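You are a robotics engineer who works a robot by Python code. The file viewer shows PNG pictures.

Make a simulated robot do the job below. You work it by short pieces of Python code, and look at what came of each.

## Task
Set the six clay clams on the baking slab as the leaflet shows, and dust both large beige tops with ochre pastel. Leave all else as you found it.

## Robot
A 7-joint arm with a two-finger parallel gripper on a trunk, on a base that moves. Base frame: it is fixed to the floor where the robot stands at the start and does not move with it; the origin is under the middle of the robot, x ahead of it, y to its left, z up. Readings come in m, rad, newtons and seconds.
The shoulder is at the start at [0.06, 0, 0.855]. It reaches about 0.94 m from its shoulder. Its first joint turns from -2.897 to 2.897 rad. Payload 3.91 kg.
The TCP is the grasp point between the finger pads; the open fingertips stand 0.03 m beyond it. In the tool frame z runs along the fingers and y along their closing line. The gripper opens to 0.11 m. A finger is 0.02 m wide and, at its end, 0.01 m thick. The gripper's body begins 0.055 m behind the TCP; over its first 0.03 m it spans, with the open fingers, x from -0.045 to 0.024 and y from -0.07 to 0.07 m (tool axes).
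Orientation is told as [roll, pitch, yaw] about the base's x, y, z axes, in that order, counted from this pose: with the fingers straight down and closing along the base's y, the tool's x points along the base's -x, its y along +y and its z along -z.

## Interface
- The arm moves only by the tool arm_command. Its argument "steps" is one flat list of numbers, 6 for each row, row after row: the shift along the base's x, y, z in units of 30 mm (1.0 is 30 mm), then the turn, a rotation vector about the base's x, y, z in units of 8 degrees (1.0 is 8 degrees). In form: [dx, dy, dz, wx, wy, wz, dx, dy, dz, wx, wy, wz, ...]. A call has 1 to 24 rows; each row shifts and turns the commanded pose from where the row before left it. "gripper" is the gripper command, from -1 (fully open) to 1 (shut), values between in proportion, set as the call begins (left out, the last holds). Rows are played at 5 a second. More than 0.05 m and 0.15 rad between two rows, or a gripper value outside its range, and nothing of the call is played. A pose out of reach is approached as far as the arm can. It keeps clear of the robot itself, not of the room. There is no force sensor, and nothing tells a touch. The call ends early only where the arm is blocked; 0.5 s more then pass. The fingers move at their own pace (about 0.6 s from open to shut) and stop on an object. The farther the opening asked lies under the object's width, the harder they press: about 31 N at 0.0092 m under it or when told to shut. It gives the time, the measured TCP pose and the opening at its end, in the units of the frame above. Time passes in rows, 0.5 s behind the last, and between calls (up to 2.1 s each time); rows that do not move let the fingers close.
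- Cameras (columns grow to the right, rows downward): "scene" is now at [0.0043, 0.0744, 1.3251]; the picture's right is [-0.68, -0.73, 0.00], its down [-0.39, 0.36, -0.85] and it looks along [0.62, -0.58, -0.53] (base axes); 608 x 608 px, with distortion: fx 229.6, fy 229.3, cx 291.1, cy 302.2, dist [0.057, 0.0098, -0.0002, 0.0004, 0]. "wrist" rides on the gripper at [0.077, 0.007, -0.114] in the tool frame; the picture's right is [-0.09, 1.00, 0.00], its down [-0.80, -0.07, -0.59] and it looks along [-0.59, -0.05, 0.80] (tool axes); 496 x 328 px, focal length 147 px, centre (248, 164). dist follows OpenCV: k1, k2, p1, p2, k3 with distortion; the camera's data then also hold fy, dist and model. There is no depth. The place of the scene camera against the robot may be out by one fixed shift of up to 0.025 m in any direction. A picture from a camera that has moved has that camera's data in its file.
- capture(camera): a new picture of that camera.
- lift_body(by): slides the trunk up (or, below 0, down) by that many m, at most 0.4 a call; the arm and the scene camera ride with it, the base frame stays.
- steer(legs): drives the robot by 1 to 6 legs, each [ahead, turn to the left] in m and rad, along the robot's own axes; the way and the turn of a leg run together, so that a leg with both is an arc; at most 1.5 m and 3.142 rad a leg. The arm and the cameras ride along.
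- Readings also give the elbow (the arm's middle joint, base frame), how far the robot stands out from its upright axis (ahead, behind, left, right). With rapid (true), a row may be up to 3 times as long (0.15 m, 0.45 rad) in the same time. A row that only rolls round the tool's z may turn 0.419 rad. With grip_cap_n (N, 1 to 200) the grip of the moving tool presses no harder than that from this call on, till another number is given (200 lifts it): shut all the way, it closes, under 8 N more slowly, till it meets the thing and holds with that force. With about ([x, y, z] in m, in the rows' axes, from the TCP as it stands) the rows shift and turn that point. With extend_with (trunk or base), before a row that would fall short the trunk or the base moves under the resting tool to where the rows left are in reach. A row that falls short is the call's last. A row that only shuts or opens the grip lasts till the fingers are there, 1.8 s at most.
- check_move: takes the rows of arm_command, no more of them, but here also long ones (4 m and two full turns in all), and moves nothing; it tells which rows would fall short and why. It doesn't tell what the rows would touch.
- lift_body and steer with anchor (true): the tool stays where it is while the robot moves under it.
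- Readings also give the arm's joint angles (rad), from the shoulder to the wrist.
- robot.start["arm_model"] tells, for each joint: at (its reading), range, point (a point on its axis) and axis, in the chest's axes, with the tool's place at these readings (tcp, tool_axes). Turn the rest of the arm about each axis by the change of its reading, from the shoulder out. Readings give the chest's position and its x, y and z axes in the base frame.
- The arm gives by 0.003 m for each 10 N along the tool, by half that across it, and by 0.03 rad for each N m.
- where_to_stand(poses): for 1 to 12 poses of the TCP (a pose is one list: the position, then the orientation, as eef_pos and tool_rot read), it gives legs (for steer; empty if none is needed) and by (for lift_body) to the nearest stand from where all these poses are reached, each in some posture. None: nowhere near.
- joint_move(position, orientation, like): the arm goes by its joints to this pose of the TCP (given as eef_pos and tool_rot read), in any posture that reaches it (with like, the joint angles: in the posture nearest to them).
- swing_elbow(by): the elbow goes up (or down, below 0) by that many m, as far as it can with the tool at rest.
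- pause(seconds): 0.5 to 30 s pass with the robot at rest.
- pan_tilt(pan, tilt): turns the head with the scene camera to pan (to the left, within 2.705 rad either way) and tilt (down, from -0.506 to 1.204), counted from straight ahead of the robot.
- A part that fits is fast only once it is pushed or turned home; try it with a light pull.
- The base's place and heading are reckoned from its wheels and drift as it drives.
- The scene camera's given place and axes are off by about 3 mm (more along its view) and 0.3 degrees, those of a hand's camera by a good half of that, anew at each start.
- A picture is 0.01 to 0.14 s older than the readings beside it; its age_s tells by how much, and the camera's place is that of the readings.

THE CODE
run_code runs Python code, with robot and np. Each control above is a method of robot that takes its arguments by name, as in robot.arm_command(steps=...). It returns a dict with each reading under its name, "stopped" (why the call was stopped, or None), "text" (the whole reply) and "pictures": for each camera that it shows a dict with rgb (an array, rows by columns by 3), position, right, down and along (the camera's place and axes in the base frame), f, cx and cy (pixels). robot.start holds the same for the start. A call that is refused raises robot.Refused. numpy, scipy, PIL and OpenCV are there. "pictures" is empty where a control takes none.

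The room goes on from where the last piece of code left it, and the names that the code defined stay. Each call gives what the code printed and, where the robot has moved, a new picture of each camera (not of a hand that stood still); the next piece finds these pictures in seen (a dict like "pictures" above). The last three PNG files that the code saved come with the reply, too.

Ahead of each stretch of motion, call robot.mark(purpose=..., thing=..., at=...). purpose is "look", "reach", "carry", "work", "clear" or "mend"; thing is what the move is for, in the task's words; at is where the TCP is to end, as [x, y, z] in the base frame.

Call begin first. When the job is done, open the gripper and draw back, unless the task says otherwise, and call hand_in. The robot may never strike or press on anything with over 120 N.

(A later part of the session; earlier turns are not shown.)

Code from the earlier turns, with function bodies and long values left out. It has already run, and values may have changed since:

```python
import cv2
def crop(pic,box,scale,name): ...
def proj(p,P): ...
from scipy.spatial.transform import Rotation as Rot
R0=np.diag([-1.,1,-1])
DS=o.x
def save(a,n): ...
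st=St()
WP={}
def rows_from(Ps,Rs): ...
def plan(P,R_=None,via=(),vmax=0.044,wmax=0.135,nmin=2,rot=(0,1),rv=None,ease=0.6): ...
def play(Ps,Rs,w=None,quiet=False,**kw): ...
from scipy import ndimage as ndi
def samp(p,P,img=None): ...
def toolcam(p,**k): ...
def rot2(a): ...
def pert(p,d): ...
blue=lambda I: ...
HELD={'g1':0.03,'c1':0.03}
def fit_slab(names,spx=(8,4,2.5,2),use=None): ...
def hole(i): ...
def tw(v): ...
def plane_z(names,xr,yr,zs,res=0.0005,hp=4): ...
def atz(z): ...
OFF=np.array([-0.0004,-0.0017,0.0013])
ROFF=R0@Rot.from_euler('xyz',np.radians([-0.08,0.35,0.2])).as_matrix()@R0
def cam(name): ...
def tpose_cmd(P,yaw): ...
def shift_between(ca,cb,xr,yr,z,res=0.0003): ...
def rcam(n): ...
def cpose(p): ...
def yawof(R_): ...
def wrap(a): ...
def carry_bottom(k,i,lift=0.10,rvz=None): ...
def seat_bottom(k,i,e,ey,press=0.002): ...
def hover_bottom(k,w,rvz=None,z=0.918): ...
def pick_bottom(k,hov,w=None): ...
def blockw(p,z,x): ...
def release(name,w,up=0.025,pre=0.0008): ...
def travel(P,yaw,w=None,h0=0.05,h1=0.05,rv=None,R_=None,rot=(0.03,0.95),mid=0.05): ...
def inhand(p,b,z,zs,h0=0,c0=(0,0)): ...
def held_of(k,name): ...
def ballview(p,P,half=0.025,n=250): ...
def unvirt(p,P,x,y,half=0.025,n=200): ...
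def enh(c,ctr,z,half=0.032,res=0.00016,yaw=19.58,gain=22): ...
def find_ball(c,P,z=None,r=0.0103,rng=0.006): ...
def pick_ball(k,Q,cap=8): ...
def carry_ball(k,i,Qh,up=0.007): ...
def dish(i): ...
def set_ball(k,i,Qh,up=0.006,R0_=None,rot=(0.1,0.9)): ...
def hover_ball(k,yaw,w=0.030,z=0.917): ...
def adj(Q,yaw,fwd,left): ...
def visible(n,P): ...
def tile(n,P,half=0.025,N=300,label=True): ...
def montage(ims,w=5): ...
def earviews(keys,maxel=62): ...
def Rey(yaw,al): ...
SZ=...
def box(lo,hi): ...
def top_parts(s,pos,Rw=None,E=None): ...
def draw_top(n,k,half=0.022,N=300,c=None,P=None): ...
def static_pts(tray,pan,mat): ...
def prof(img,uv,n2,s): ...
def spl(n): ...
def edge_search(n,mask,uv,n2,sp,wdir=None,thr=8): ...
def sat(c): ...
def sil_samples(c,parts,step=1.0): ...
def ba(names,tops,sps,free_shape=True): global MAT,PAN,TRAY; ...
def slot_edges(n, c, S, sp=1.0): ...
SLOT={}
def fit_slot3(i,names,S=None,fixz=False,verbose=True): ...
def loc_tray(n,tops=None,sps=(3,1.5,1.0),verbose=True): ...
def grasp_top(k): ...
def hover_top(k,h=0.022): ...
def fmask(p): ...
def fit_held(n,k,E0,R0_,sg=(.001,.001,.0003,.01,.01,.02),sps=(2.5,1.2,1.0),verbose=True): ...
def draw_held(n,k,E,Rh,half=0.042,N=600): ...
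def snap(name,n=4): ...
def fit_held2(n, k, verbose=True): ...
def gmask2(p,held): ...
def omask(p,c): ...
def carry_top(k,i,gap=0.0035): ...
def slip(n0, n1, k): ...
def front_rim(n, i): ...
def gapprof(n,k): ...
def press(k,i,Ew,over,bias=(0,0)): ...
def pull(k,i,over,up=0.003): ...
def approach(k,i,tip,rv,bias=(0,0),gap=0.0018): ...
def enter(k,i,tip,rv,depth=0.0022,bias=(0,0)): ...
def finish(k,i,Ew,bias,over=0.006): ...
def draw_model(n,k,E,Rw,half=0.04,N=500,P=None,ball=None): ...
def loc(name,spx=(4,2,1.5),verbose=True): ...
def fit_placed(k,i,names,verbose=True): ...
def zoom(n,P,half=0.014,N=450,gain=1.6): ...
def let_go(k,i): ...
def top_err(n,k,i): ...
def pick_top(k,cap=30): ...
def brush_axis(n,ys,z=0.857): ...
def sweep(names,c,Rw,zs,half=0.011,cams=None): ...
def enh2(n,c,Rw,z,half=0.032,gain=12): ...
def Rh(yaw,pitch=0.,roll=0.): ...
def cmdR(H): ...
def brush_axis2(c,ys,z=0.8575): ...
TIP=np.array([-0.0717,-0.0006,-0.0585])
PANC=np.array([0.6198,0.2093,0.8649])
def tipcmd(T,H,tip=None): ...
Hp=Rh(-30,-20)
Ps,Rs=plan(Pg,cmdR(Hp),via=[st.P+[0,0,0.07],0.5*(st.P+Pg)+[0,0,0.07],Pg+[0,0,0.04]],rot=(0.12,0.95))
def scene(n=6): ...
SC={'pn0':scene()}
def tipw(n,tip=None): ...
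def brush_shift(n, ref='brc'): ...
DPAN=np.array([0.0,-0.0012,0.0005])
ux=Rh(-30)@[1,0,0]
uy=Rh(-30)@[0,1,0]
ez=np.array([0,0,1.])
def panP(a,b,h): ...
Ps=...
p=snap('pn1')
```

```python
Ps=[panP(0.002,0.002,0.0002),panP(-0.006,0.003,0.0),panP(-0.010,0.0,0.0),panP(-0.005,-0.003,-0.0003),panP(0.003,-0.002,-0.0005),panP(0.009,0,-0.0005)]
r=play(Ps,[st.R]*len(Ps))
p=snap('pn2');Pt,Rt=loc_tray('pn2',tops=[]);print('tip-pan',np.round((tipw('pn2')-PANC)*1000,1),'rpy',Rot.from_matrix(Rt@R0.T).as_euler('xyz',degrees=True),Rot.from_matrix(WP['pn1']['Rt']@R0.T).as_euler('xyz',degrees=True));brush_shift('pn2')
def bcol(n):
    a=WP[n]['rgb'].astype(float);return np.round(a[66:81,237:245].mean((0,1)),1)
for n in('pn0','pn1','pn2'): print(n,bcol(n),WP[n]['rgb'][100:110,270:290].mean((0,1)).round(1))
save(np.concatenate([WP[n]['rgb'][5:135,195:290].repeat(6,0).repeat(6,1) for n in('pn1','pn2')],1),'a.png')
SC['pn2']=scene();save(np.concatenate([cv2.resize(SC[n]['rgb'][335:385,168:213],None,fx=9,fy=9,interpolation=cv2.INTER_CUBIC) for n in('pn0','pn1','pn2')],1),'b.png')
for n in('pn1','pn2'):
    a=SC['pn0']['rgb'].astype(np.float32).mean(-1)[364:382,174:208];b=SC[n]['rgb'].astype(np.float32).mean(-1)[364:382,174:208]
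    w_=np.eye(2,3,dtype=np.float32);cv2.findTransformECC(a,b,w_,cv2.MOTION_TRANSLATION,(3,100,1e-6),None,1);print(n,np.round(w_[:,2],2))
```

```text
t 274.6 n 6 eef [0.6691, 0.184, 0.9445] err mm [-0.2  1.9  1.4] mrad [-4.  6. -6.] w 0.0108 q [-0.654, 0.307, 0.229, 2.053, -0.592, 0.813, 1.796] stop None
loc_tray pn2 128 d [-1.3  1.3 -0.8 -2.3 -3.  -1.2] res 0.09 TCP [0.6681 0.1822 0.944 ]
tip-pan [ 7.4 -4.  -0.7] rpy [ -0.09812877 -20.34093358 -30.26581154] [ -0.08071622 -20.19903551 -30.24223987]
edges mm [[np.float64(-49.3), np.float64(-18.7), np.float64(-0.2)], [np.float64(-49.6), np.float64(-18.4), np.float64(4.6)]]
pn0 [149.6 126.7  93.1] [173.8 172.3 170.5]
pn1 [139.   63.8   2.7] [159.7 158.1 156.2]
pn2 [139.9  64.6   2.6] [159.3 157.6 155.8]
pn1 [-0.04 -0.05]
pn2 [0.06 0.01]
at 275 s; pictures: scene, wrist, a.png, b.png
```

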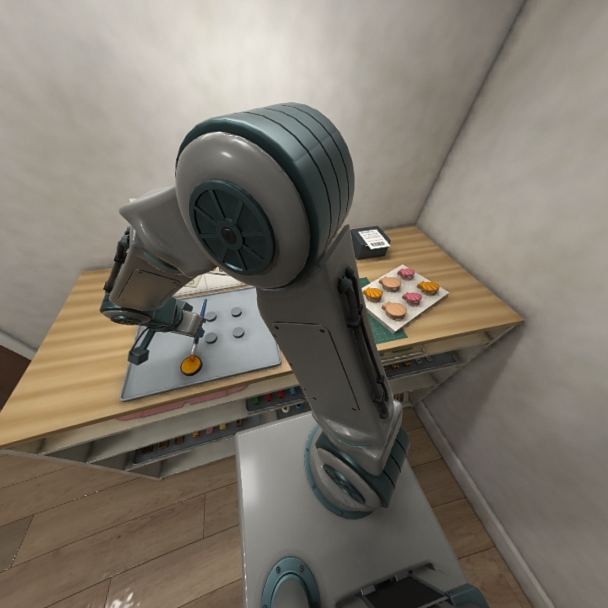

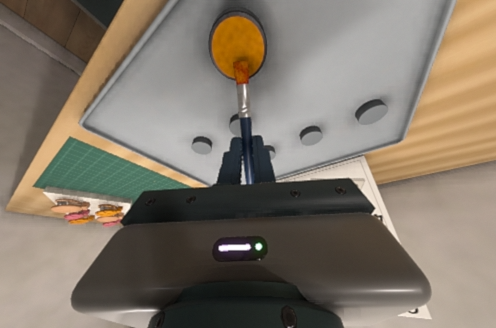

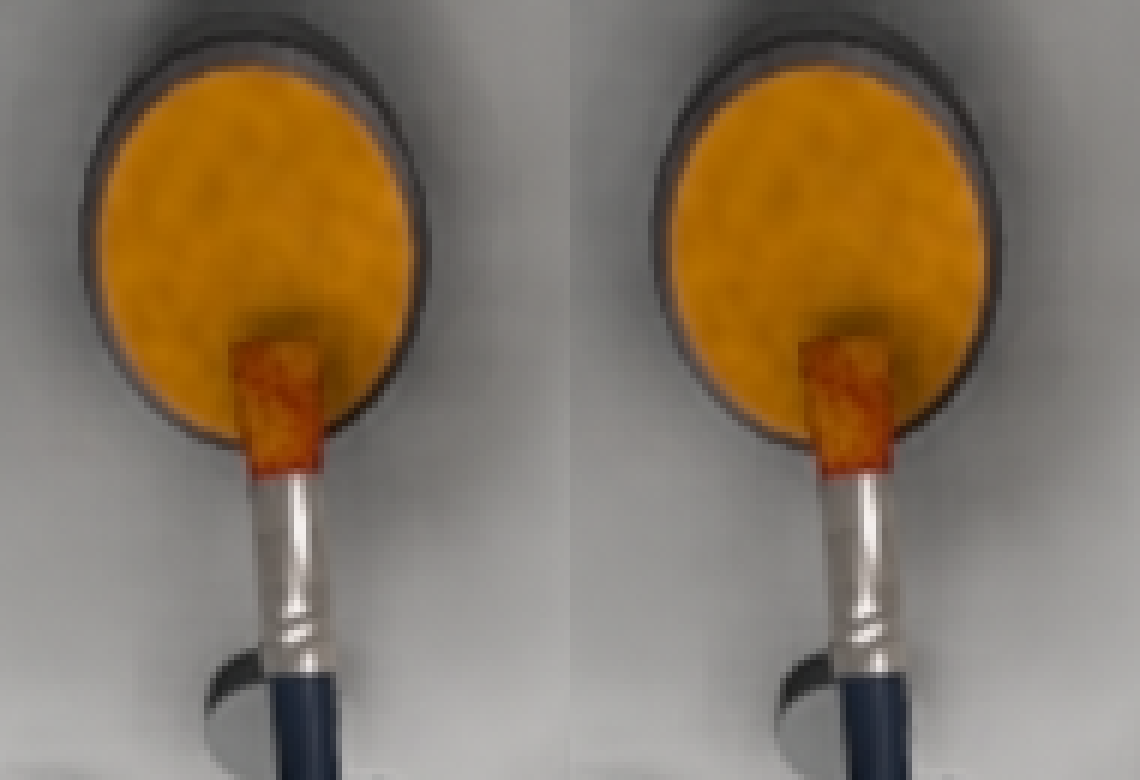

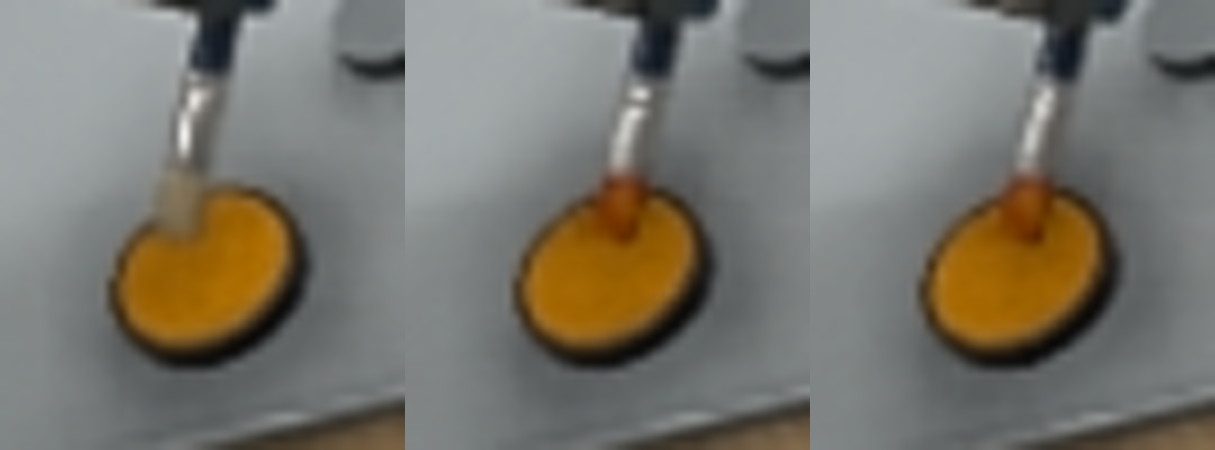

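```python
E3,Re3=fit_placed('tB2',3,['tB2r','tO1h','tO1r','tP1h','tP1r','tB1h','tB1r'])
E1,Re1=fit_placed('tB1',1,['tB1r'])
print(np.round(SZ['B'],4))
def face_frame(i,E=None):
    s=SZ['B'];Re=Rey(SLOT[i][3],0);E=SLOT[i][:3]+[0,0,0.0012] if E is None else E
    Rs=Re@Rey(0,s[1]).T;return E+Rs@[s[8],0,0],Rs
FACE={3:face_frame(3),1:face_frame(1)}
print(E3-SLOT[3][:3],E1-SLOT[1][:3],np.degrees([SLOT[3][3],SLOT[1][3]]),FACE)
def fz(a,b):
    s=SZ['B'];rho=np.minimum(np.hypot(a,b)/s[10],0.97);return s[9]+s[11]+s[12]*np.sqrt(1-rho**2)
print([round(1000*fz(a,0),1) for a in(0,.006,.012,.018,.022,.026)])
def facept(i,a,b,h=0.):
    C,Rs=FACE[i];return C+Rs@[a,b,fz(a,b)+h]
Hs=Rh(19.6,-20)
Pg=tipcmd(facept(3,-0.020,0)+[0,0,0.013],Hs)
Ps,Rs=plan(Pg,cmdR(Hs),via=[st.P+[0,0,0.08],0.5*(st.P+Pg)+[0.04,0,0.07],Pg+[0,0.01,0.06]],rot=(0.06,0.92))
for P_,R_ in zip(Ps,Rs):
    H_=R_@ROFF@R0.T;print(np.round(P_,3),'tip',np.round(P_+OFF+H_@TIP,3))
print(robot.check_move(steps=rows_from(Ps,Rs))['text'])
```

```text
tB2 root mm [0.89 0.77 0.73] rot deg [-0.7  0.3 -0.6] n 213 res 0.14
tB1 root mm [-0.67  0.35  2.54] rot deg [-0.6  0.6 -0.9] n 63 res 0.07
[ 0.8664  0.2224  0.0045  0.0143  0.0043  0.0017  0.0055  0.0105 -0.0329
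  0.002   0.0288  0.002   0.0075]
[0.00057718 0.00102783 0.00072559] [-0.00074928  0.00010077  0.00253739] [19.84796935 20.10276149] {3: (array([ 0.62558011, -0.39867819,  0.88298944]), array([[ 0.9174296 , -0.33952553,  0.20747374],
       [ 0.33116289,  0.94059684,  0.07489142],
       [-0.22057669,  0.        ,  0.97536963]])), 1: (array([ 0.73386528, -0.45074099,  0.88296371]), array([[ 0.91594786, -0.34370496,  0.20713865],
       [ 0.33523938,  0.93907769,  0.0758133 ],
       [-0.22057669,  0.        ,  0.97536963]]))}
[np.float64(11.4), np.float64(11.3), np.float64(10.8), np.float64(9.8), np.float64(8.8), np.float64(7.2)]
[0.67  0.173 0.965] tip [0.629 0.194 0.887]
[0.672 0.146 0.984] tip [0.63  0.166 0.905]
[0.675 0.107 0.998] tip [0.631 0.125 0.92 ]
[0.676 0.067 1.007] tip [0.631 0.082 0.929]
[0.677 0.027 1.014] tip [0.631 0.038 0.936]
[ 0.678 -0.014  1.02 ] tip [ 0.631 -0.006  0.941]
[ 0.678 -0.055  1.024] tip [ 0.63  -0.05   0.945]
[ 0.677 -0.096  1.026] tip [ 0.629 -0.094  0.948]
[ 0.675 -0.137  1.028] tip [ 0.628 -0.138  0.95 ]
[ 0.673 -0.178  1.029] tip [ 0.626 -0.183  0.951]
[ 0.671 -0.219  1.029] tip [ 0.624 -0.227  0.951]
[ 0.668 -0.26   1.027] tip [ 0.621 -0.271  0.949]
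[ 0.664 -0.3    1.024] tip [ 0.618 -0.315  0.946]
[ 0.66  -0.34   1.017] tip [ 0.615 -0.358  0.939]
[ 0.656 -0.371  1.006] tip [ 0.611 -0.389  0.928]
[ 0.654 -0.386  0.988] tip [ 0.609 -0.405  0.91 ]
every row is in reach
at 275 s; pictures: scene, wrist
```

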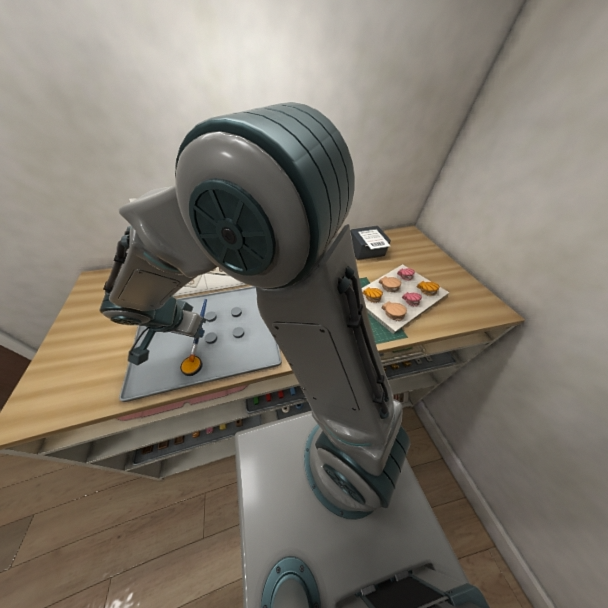

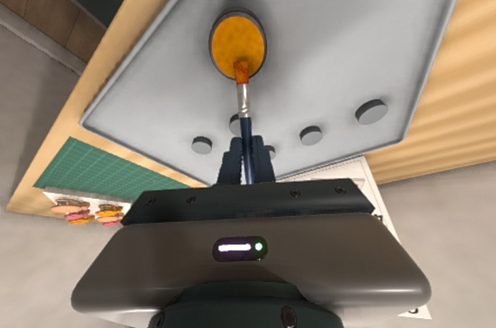

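```python
robot.mark(purpose="carry", thing="loaded brush to the front-left large beige top", at=[float(x) for x in Pg])
r=play(Ps,Rs)
p=snap('d3v');save(p['rgb'].repeat(2,0).repeat(2,1),'a.png')
Pt,Rt=loc('d3v')
def tipface(n,i):
    C,Rs_=FACE[i];q=Rs_.T@(tipw(n)-C);return np.round(1000*np.r_[q[:2],q[2]-fz(q[0],q[1])],1)
print('tip on face',tipface('d3v',3));brush_shift('d3v');print(bcol('d3v'))
```

```text
t 278.2 n 16 eef [0.6548, -0.3883, 0.9882] err mm [ 0.8 -1.9  0.5] mrad [  4.   1. -10.] w 0.0108 q [0.07, 0.318, -0.918, 2.033, 0.749, 0.963, -1.761] stop None
loc d3v n 83 res 0.12 TCP [ 0.6527 -0.3891  0.9888] -cmd-OFF [-0.9 -0.9 -0.2] rpy [  0.3  -20.2   18.87]
tip on face [-23.6   0.3  13.2]
edges mm [[np.float64(-49.3), np.float64(-18.7), np.float64(-0.2)], [np.float64(-49.5), np.float64(-18.2), np.float64(1.3)]]
[144.8  67.2   2.7]
at 278 s; pictures: scene, wrist, a.png
```

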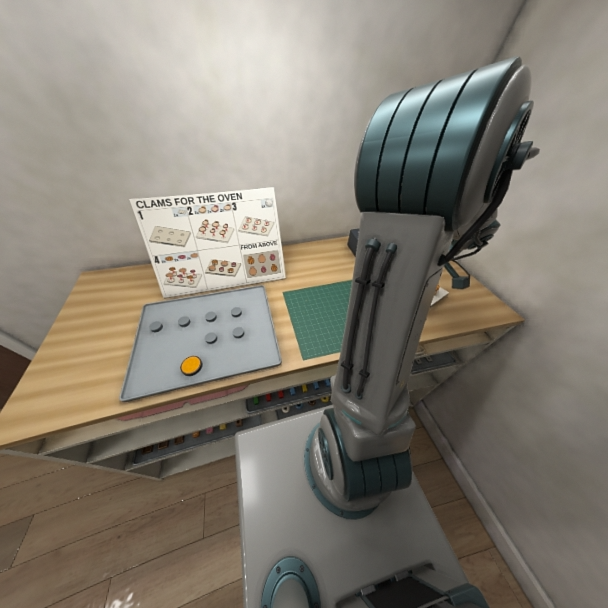

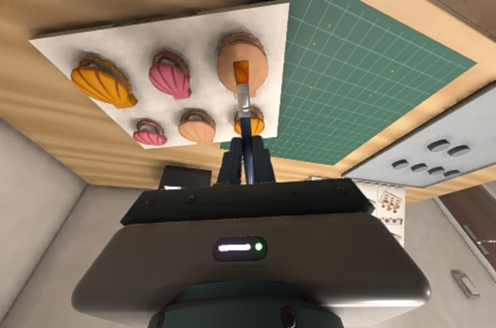

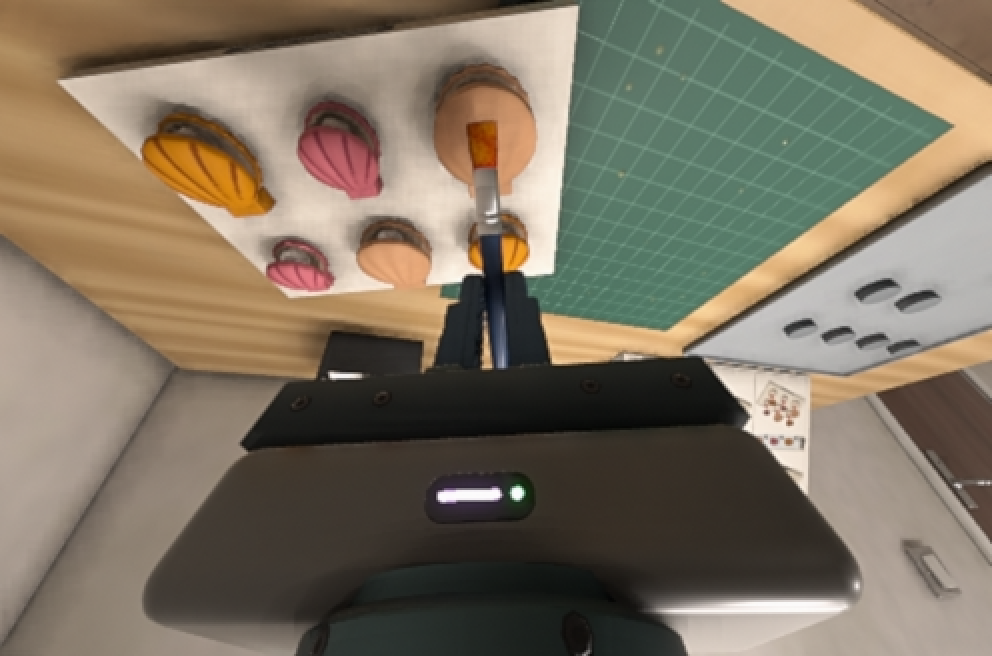

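```python
DF={3:np.array([0.0007,0.0,0.0002])}
def fP(i,a,b,h): return tipcmd(facept(i,a/1000,b/1000,h/1000)+DF[i],Hs)
def stroke(i,pts,**kw):
    Ps=[fP(i,*q) for q in pts];return play(Ps,[cmdR(Hs)]*len(Ps),**kw)
robot.mark(purpose="work", thing="dust the front-left large beige top with ochre pastel", at=[float(x) for x in fP(3,20,0,0.5)])
r=stroke(3,[(-23,0,6),(-23,0,1.0),(-17,0,0.5),(-8,0,0.5),(1,0,0.5),(10,0,0.5),(17,0,0.5),(21,0,0.5)])
def faceimg(n,i,res=0.00016,half=0.04):
    C,Rs_=FACE[i];s=np.arange(-half,half,res);A,B_=np.meshgrid(-s,-s,indexing='ij')
    P=np.stack([A,B_,fz(A,B_)],-1)@Rs_.T+C;uv=proj(WP[n]['cam2'],P.reshape(-1,3)).astype(np.float32).reshape(*A.shape,2)
    im=cv2.remap(WP[n]['rgb'],uv[...,0],uv[...,1],cv2.INTER_CUBIC);cv2.putText(im,n,(2,12),0,.45,(255,255,0),1);return im
p=snap('d3a');Pt,Rt=loc('d3a');print('tip on face',tipface('d3a',3));brush_shift('d3a');print(bcol('d3a'))
save(np.concatenate([faceimg('d3v',3),faceimg('d3a',3)],1),'a.png')
save(p['rgb'][0:130,170:310].repeat(6,0).repeat(6,1),'b.png')
```

```text
t 280.1 n 8 eef [0.6922, -0.3733, 0.9673] err mm [-0.2 -0.4  1.2] mrad [1. 1. 0.] w 0.0108 q [0.059, 0.386, -0.848, 2.009, 0.815, 0.92, -1.742] stop None
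loc d3a n 41 res 0.11 TCP [ 0.6918 -0.3741  0.9673] -cmd-OFF [-0.1  0.4 -0.1] rpy [  0.22 -20.12  19.45]
tip on face [21.8  0.5  0.9]
edges mm [[np.float64(-49.3), np.float64(-18.7), np.float64(-0.2)], [np.float64(-49.4), np.float64(-18.3), np.float64(4.5)]]
[141.5  64.9   3. ]
at 280 s; pictures: scene, wrist, a.png, b.png
```

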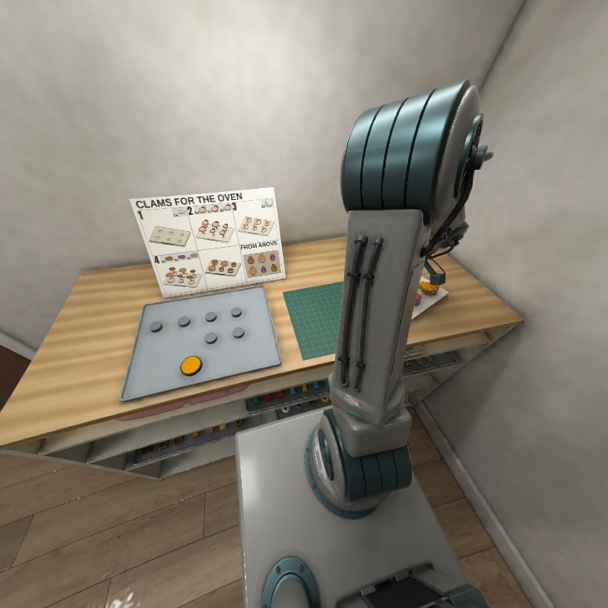

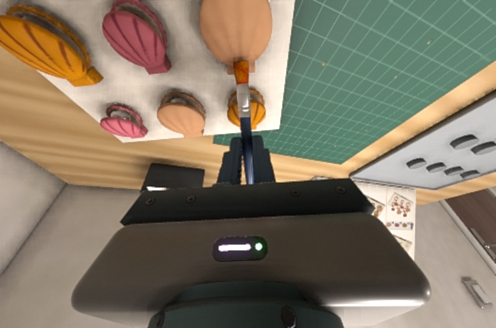

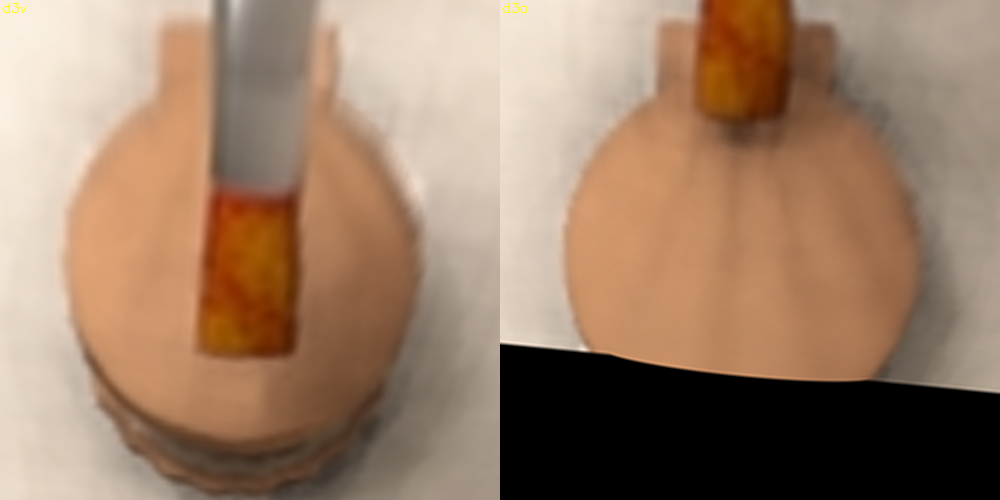

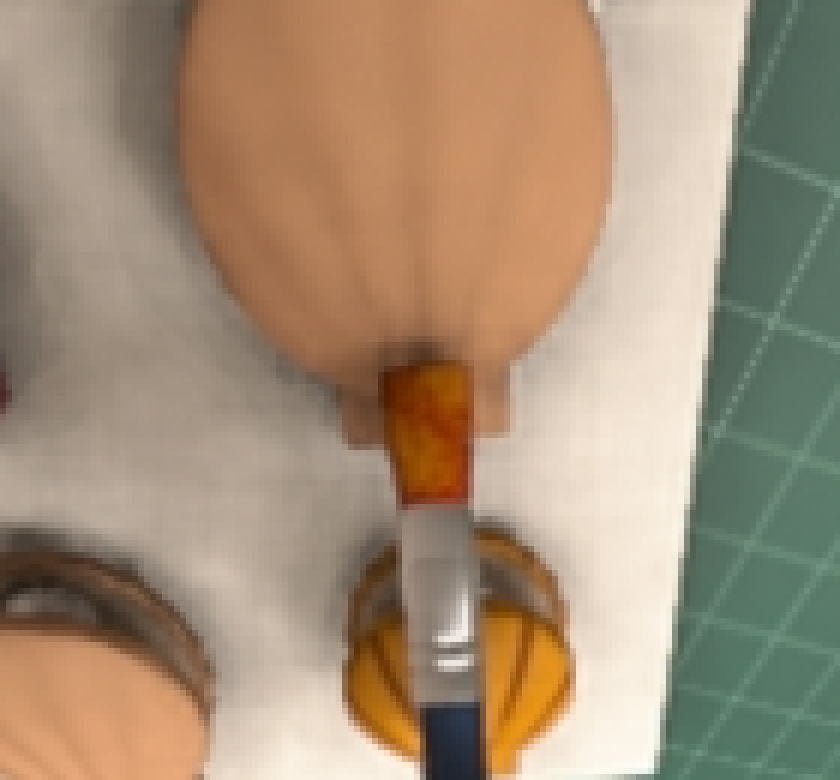

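```python
def facecol(n,i,pts=((0,0),(0,15),(0,-15),(10,0),(-10,0),(10,14),(10,-14))):
    out=[]
    for a,b in pts:
        g=np.array([[facept(i,(a+u)/1000,(b+v)/1000) for u in(-2,0,2)] for v in(-2,0,2)])
        c=samp(WP[n]['cam2'],g).mean((0,1));out.append((a,b,np.round(c[0]),round(c[1]/c[0],3),round(c[2]/c[0],3)))
    return [tuple(float(x) for x in o) for o in out]
for n,i in(('d3v',3),('d3a',3),('d3v',1),('d3a',1),('tB2r',3),('tB1r',1)): print(n,i,facecol(n,i))
# side views of the two beige tops with the model's outline
ims=[]
for n,i in(('d3v',1),('d3a',1),('tP1h',3),('tO1h',3),('tO1r',3),('d3v',3)):
    try: ims.append(draw_model(n,'tB2',SLOT[i][:3]+[0,0,0.0012],Rey(SLOT[i][3],0),half=0.045,N=400))
    except Exception as e: print(n,e)
save(np.concatenate([np.concatenate(ims[:3],1),np.concatenate(ims[3:],1)],0),'a.png')
```

```text
d3v 3 [(0.0, 0.0, 159.0, 0.509, 0.018), (0.0, 15.0, 207.0, 0.721, 0.517), (0.0, -15.0, 167.0, 0.701, 0.494), (10.0, 0.0, 132.0, 0.654, 0.531), (-10.0, 0.0, 133.0, 0.405, 0.006), (10.0, 14.0, 213.0, 0.721, 0.513), (10.0, -14.0, 183.0, 0.709, 0.498)]
d3a 3 [(0.0, 0.0, 185.0, 0.715, 0.505), (0.0, 15.0, 199.0, 0.719, 0.51), (0.0, -15.0, 171.0, 0.7, 0.491), (10.0, 0.0, 175.0, 0.705, 0.498), (-10.0, 0.0, 190.0, 0.718, 0.508), (10.0, 14.0, 201.0, 0.716, 0.504), (10.0, -14.0, 165.0, 0.693, 0.482)]
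d3v 1 [(0.0, 0.0, 232.0, 0.732, 0.532), (0.0, 15.0, 228.0, 0.726, 0.522), (0.0, -15.0, 219.0, 0.73, 0.534), (10.0, 0.0, 228.0, 0.728, 0.528), (-10.0, 0.0, 230.0, 0.73, 0.53), (10.0, 14.0, 230.0, 0.729, 0.526), (10.0, -14.0, 213.0, 0.774, 0.613)]
d3a 1 [(0.0, 0.0, 222.0, 0.726, 0.523), (0.0, 15.0, 223.0, 0.722, 0.516), (0.0, -15.0, 212.0, 0.722, 0.516), (10.0, 0.0, 225.0, 0.724, 0.522), (-10.0, 0.0, 214.0, 0.722, 0.517), (10.0, 14.0, 227.0, 0.724, 0.52), (10.0, -14.0, 210.0, 0.756, 0.576)]
tB2r 3 [(0.0, 0.0, 151.0, 0.697, 0.492), (0.0, 15.0, 182.0, 0.719, 0.507), (0.0, -15.0, 124.0, 0.677, 0.465), (10.0, 0.0, 118.0, 0.678, 0.465), (-10.0, 0.0, 176.0, 0.714, 0.504), (10.0, 14.0, 175.0, 0.711, 0.499), (10.0, -14.0, 103.0, 0.67, 0.447)]
tB1r 1 [(0.0, 0.0, 181.0, 0.714, 0.506), (0.0, 15.0, 191.0, 0.718, 0.507), (0.0, -15.0, 163.0, 0.7, 0.492), (10.0, 0.0, 157.0, 0.695, 0.49), (-10.0, 0.0, 181.0, 0.714, 0.504), (10.0, 14.0, 195.0, 0.717, 0.505), (10.0, -14.0, 124.0, 0.68, 0.467)]
at 280 s; pictures: a.png
```

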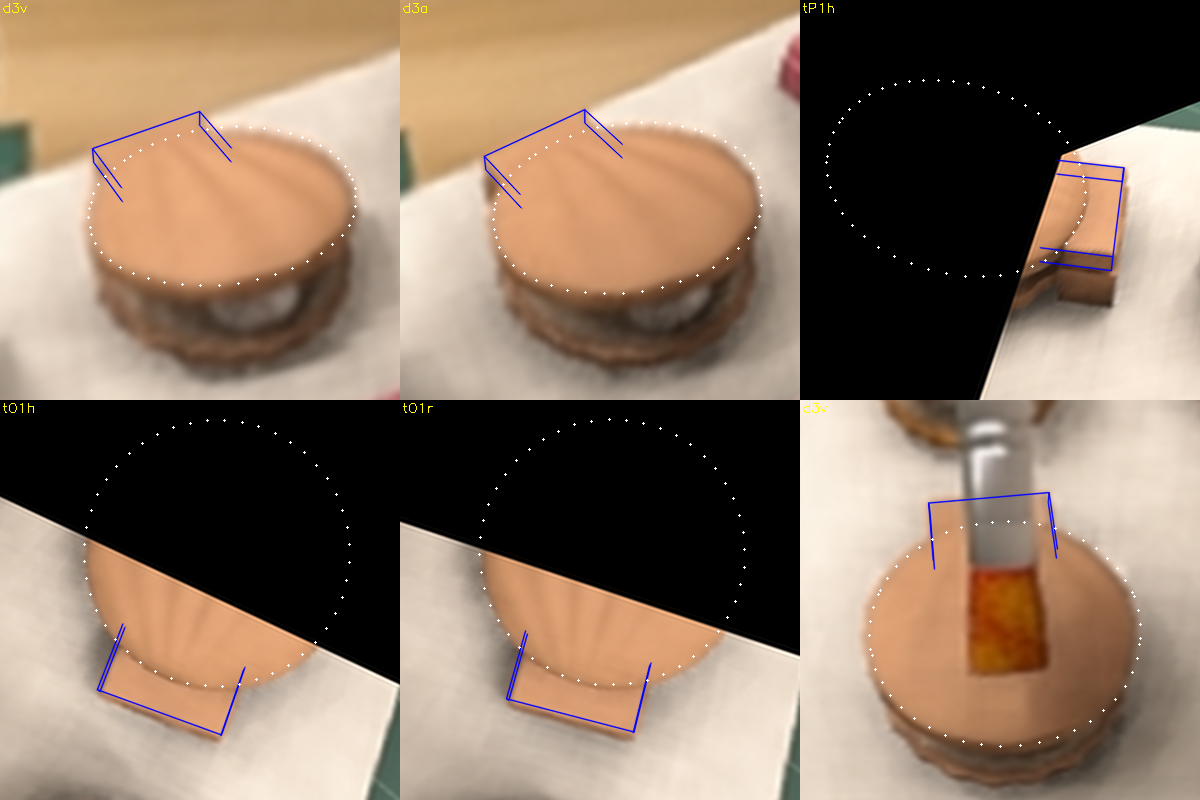

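```python
r=stroke(3,[(12,0,4),(-2,0,5),(-14,0,3),(-15,0,-0.8),(-9,0,-1.5),(-1,0,-1.5),(7,0,-1.5),(13,0,-1.5)])
def chk(n,i,prev):
    p=snap(n);Pt,Rt=loc(n);print('tip on face',tipface(n,i));brush_shift(n);print('bristles',bcol(n));print(facecol(n,i))
    save(np.concatenate([faceimg(prev,i),faceimg(n,i)],1),'a.png')
    save(p['rgb'][0:130,170:310].repeat(6,0).repeat(6,1),'b.png')
chk('d3b',3,'d3a')
```

```text
t 282.0 n 8 eef [0.685, -0.3758, 0.967] err mm [ 0.1 -0.3 -0.4] mrad [3. 4. 0.] w 0.0108 q [0.056, 0.382, -0.871, 2.016, 0.815, 0.929, -1.758] stop None
loc d3b n 39 res 0.1 TCP [ 0.6843 -0.377   0.9685] -cmd-OFF [-0.2  0.2 -0.2] rpy [  0.22 -20.08  19.42]
tip on face [13.6  0.4 -1.3]
edges mm [[np.float64(-49.3), np.float64(-18.7), np.float64(-0.2)], [np.float64(-49.8), np.float64(-18.1), np.float64(5.2)]]
bristles [139.3  68.4   2.7]
[(0.0, 0.0, 179.0, 0.655, 0.291), (0.0, 15.0, 205.0, 0.673, 0.329), (0.0, -15.0, 166.0, 0.671, 0.398), (10.0, 0.0, 89.0, 0.531, 0.132), (-10.0, 0.0, 189.0, 0.662, 0.303), (10.0, 14.0, 196.0, 0.679, 0.368), (10.0, -14.0, 147.0, 0.672, 0.431)]
at 282 s; pictures: scene, wrist, a.png, b.png
```

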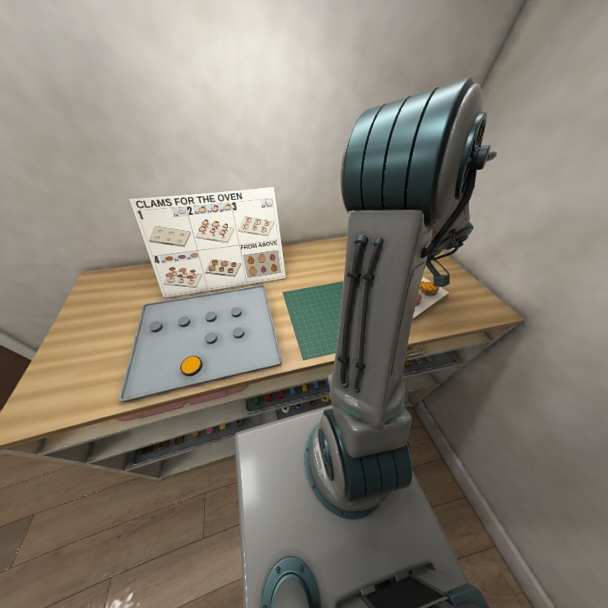

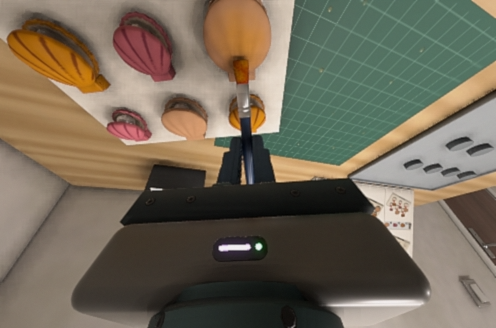

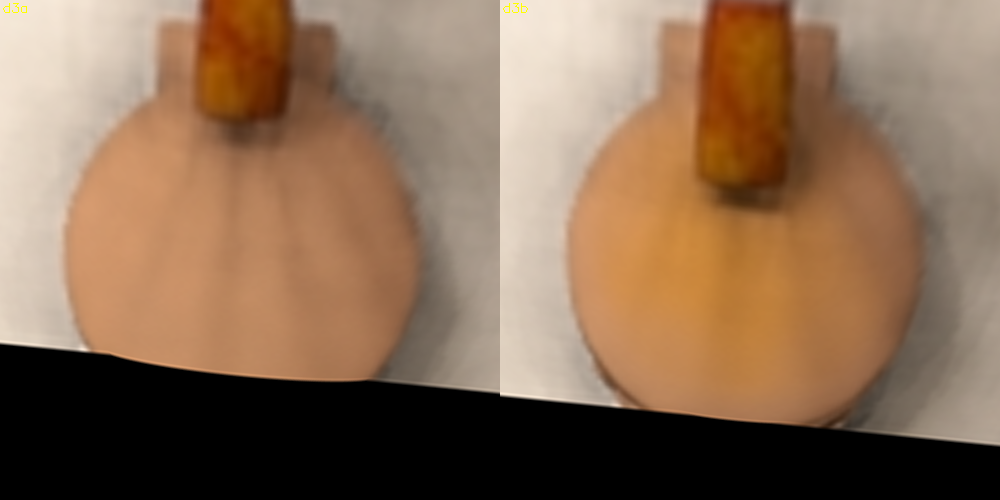

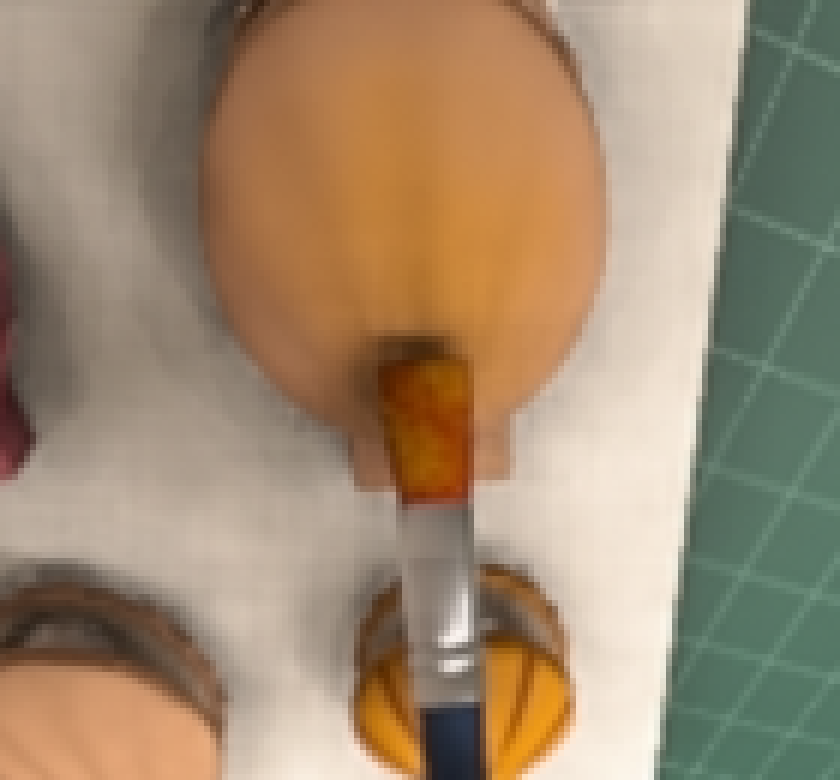

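```python
D=-1.5
r=stroke(3,[(20,0,D),(19,4,4),(4,9,6),(-12,12,5),(-20,13,3),(-20,13,D+0.5),(-14,13,D),(-5,13.5,D),(4,13.5,D),(12,13,D),(18,11.5,D),
            (17,6,5),(3,-3,6),(-12,-10,5),(-20,-13,3),(-20,-13,D+0.5),(-14,-13,D),(-5,-13.5,D),(4,-13.5,D),(12,-13,D),(18,-11.5,D),(14,-15,6)])
chk('d3c',3,'d3b')
def paintmap(n,i,res=0.0004,half=0.032):
    im=faceimg(n,i,res,half).astype(float);m=(0.505-im[...,2]/(im[...,0]+1e-3))/0.4
    m=cv2.applyColorMap((np.clip(m,0,1)*255).astype(np.uint8),cv2.COLORMAP_TURBO)[...,::-1];m=cv2.resize(m,None,fx=3,fy=3,interpolation=cv2.INTER_NEAREST).copy()
    cv2.circle(m,(m.shape[0]//2,)*2,int(0.0288/res*3),(255,255,255),1);return m
save(np.concatenate([paintmap('d3b',3),paintmap('d3c',3)],1),'c.png')
```

```text
t 286.9 n 22 eef [0.6926, -0.3891, 0.9746] err mm [ 0.4 -0.2  1.5] mrad [ 3.  2. -1.] w 0.0108 q [0.094, 0.405, -0.852, 1.962, 0.812, 0.962, -1.749] stop None
loc d3c n 40 res 0.11 TCP [ 0.6912 -0.3907  0.9746] -cmd-OFF [-0.6 -0.2  0.2] rpy [  0.22 -20.17  19.46]
tip on face [ 14.2 -14.9   6.3]
edges mm [[np.float64(-49.3), np.float64(-18.7), np.float64(-0.2)], [np.float64(-50.0), np.float64(-18.1), np.float64(2.3)]]
bristles [143.6  70.9   3. ]
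[(0.0, 0.0, 211.0, 0.663, 0.266), (0.0, 15.0, 219.0, 0.676, 0.335), (0.0, -15.0, 188.0, 0.675, 0.369), (10.0, 0.0, 204.0, 0.668, 0.308), (-10.0, 0.0, 209.0, 0.669, 0.306), (10.0, 14.0, 220.0, 0.683, 0.363), (10.0, -14.0, 146.0, 0.655, 0.37)]
at 287 s; pictures: scene, wrist, a.png, b.png, c.png
```

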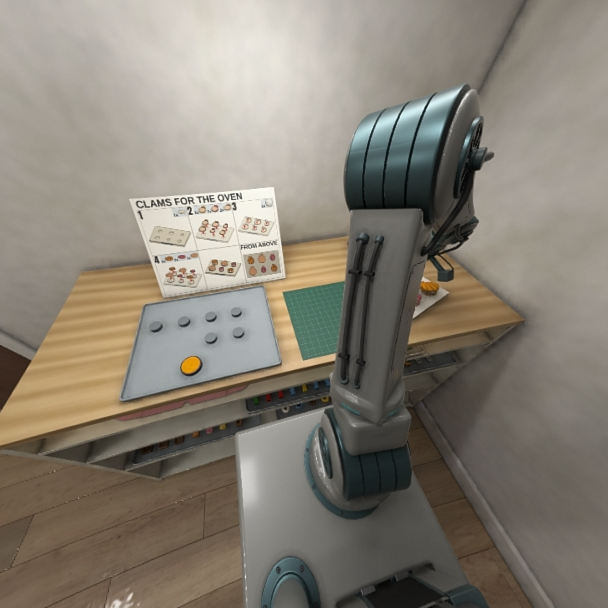

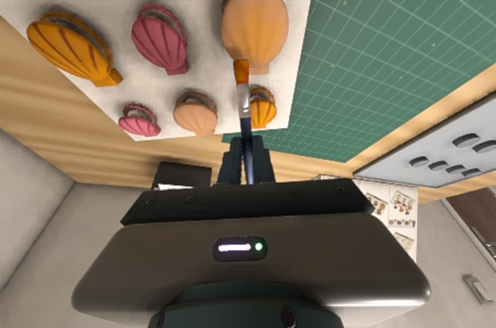

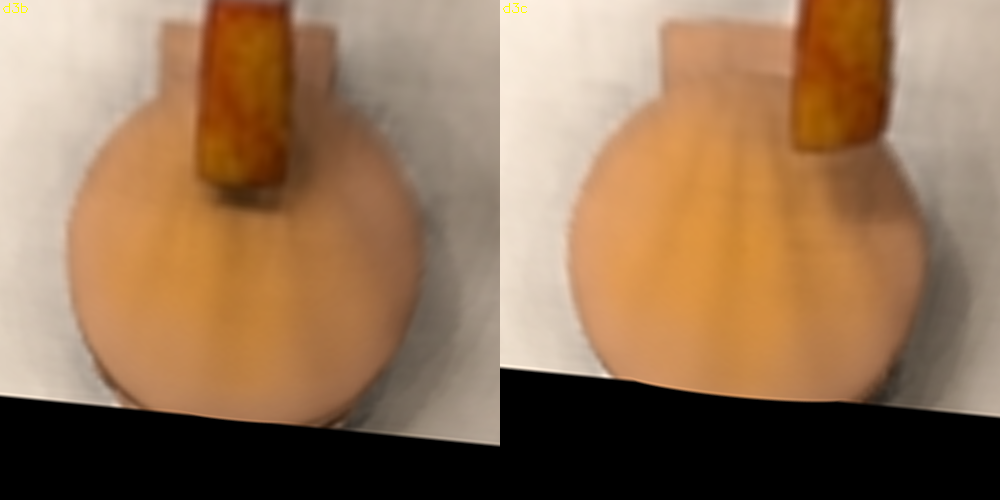

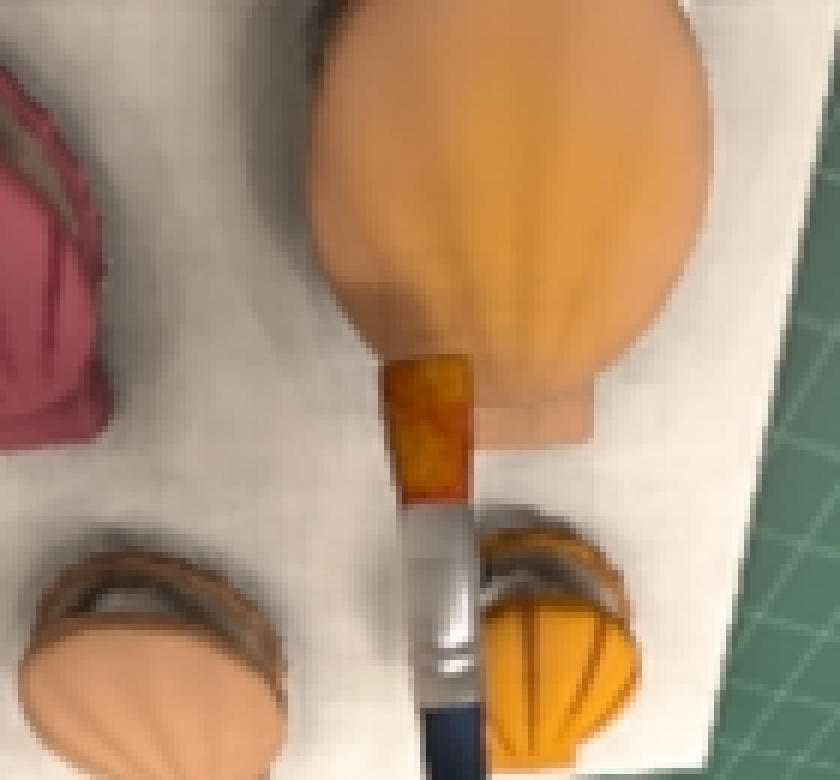

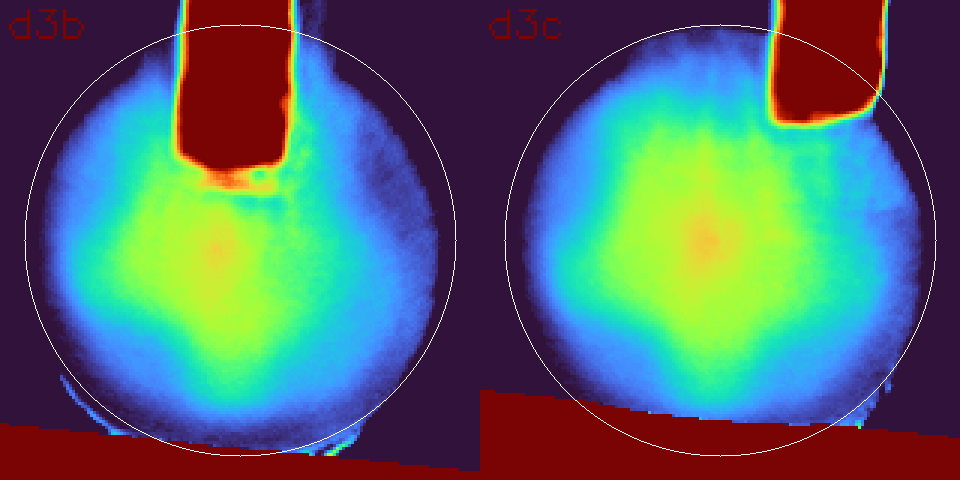

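```python
def alpham(n,i,res=0.0005,half=0.032):
    C,Rs_=FACE[i];s=np.arange(-half,half,res);A,B_=np.meshgrid(-s,-s,indexing='ij')
    P=np.stack([A,B_,fz(A,B_)],-1)@Rs_.T+C;uv=proj(WP[n]['cam2'],P.reshape(-1,3)).astype(np.float32).reshape(*A.shape,2)
    im=cv2.remap(WP[n]['rgb'].astype(np.float32),uv[...,0],uv[...,1],cv2.INTER_LINEAR)
    base=0.465+0.00061*(im[...,0]-124);return 1-im[...,2]/(im[...,0]+1e-3)/base,im
def cm(m,lo=0,hi=0.6,f=3,lab=''):
    o=cv2.applyColorMap((np.clip((m-lo)/(hi-lo),0,1)*255).astype(np.uint8),cv2.COLORMAP_TURBO)[...,::-1];o=cv2.resize(o,None,fx=f,fy=f,interpolation=cv2.INTER_NEAREST).copy()
    cv2.circle(o,(o.shape[0]//2,)*2,int(0.0288/0.0005*f),(255,255,255),1);cv2.putText(o,lab,(2,12),0,.45,(255,255,255),1);return o
A={n:alpham(n,3)[0] for n in('d3a','d3b','d3c')}
save(np.concatenate([np.concatenate([cm(A[n],lab=n) for n in A],1),np.concatenate([cm(A['d3c']-A['d3b'],-0.15,0.15,lab='c-b'),cm(alpham('d3b',3)[1][...,0],100,240,lab='R b'),cm(alpham('d3c',3)[1][...,0],100,240,lab='R c')],1)],0),'a.png')
```

```text
at 287 s; pictures: a.png
```

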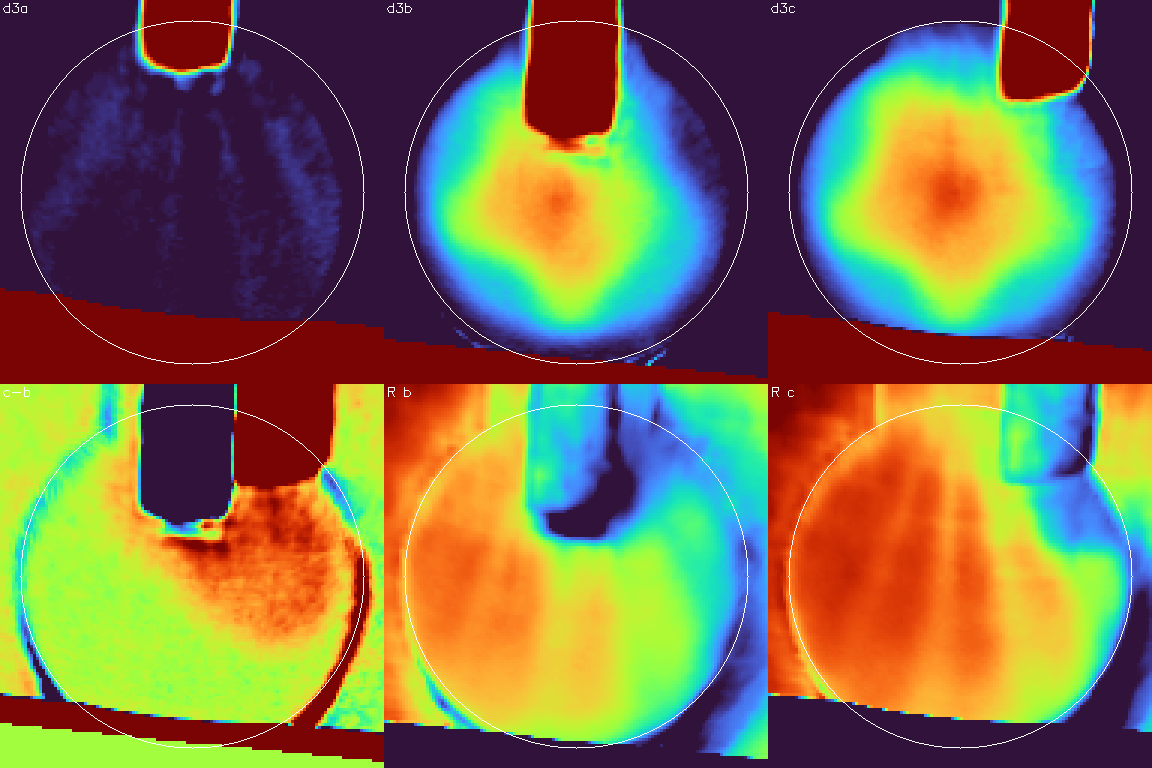

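```python
D=-2.2
r=stroke(3,[(2,-18,6),(-11,-19,4),(-16,-19,2),(-16,-19,D+0.5),(-10,-20,D),(-2,-21,D),(6,-20.5,D),(14,-18,D),
            (13,-11,6),(3,0,7),(-9,12,6),(-16,19,3),(-16,19,D+0.5),(-10,20,D),(-2,21,D),(6,20.5,D),(14,18,D),(10,15,6),(0,13,9)])
chk('d3d',3,'d3c')
A['d3d']=alpham('d3d',3)[0]
save(np.concatenate([cm(A['d3c'],lab='c'),cm(A['d3d'],lab='d'),cm(A['d3d']-A['d3c'],-0.15,0.15,lab='d-c')],1),'c.png')
```

```text
t 291.2 n 19 eef [0.671, -0.3665, 0.982] err mm [0.2 0.3 1.5] mrad [-2. -2. -0.] w 0.0108 q [0.031, 0.304, -0.881, 2.056, 0.749, 0.913, -1.716] stop None
loc d3d n 41 res 0.12 TCP [ 0.6698 -0.3683  0.9821] -cmd-OFF [-0.6  0.2  0.2] rpy [-1.000e-02 -2.024e+01  1.949e+01]
tip on face [ 0.5 13.3  9.4]
edges mm [[np.float64(-49.3), np.float64(-18.7), np.float64(-0.2)], [np.float64(-50.1), np.float64(-18.1), np.float64(2.3)]]
bristles [139.1  68.4   2.5]
[(0.0, 0.0, 130.0, 0.616, 0.211), (0.0, 15.0, 177.0, 0.66, 0.311), (0.0, -15.0, 148.0, 0.64, 0.317), (10.0, 0.0, 139.0, 0.625, 0.252), (-10.0, 0.0, 166.0, 0.645, 0.287), (10.0, 14.0, 134.0, 0.496, 0.016), (10.0, -14.0, 138.0, 0.635, 0.329)]
at 291 s; pictures: scene, wrist, a.png, b.png, c.png
```

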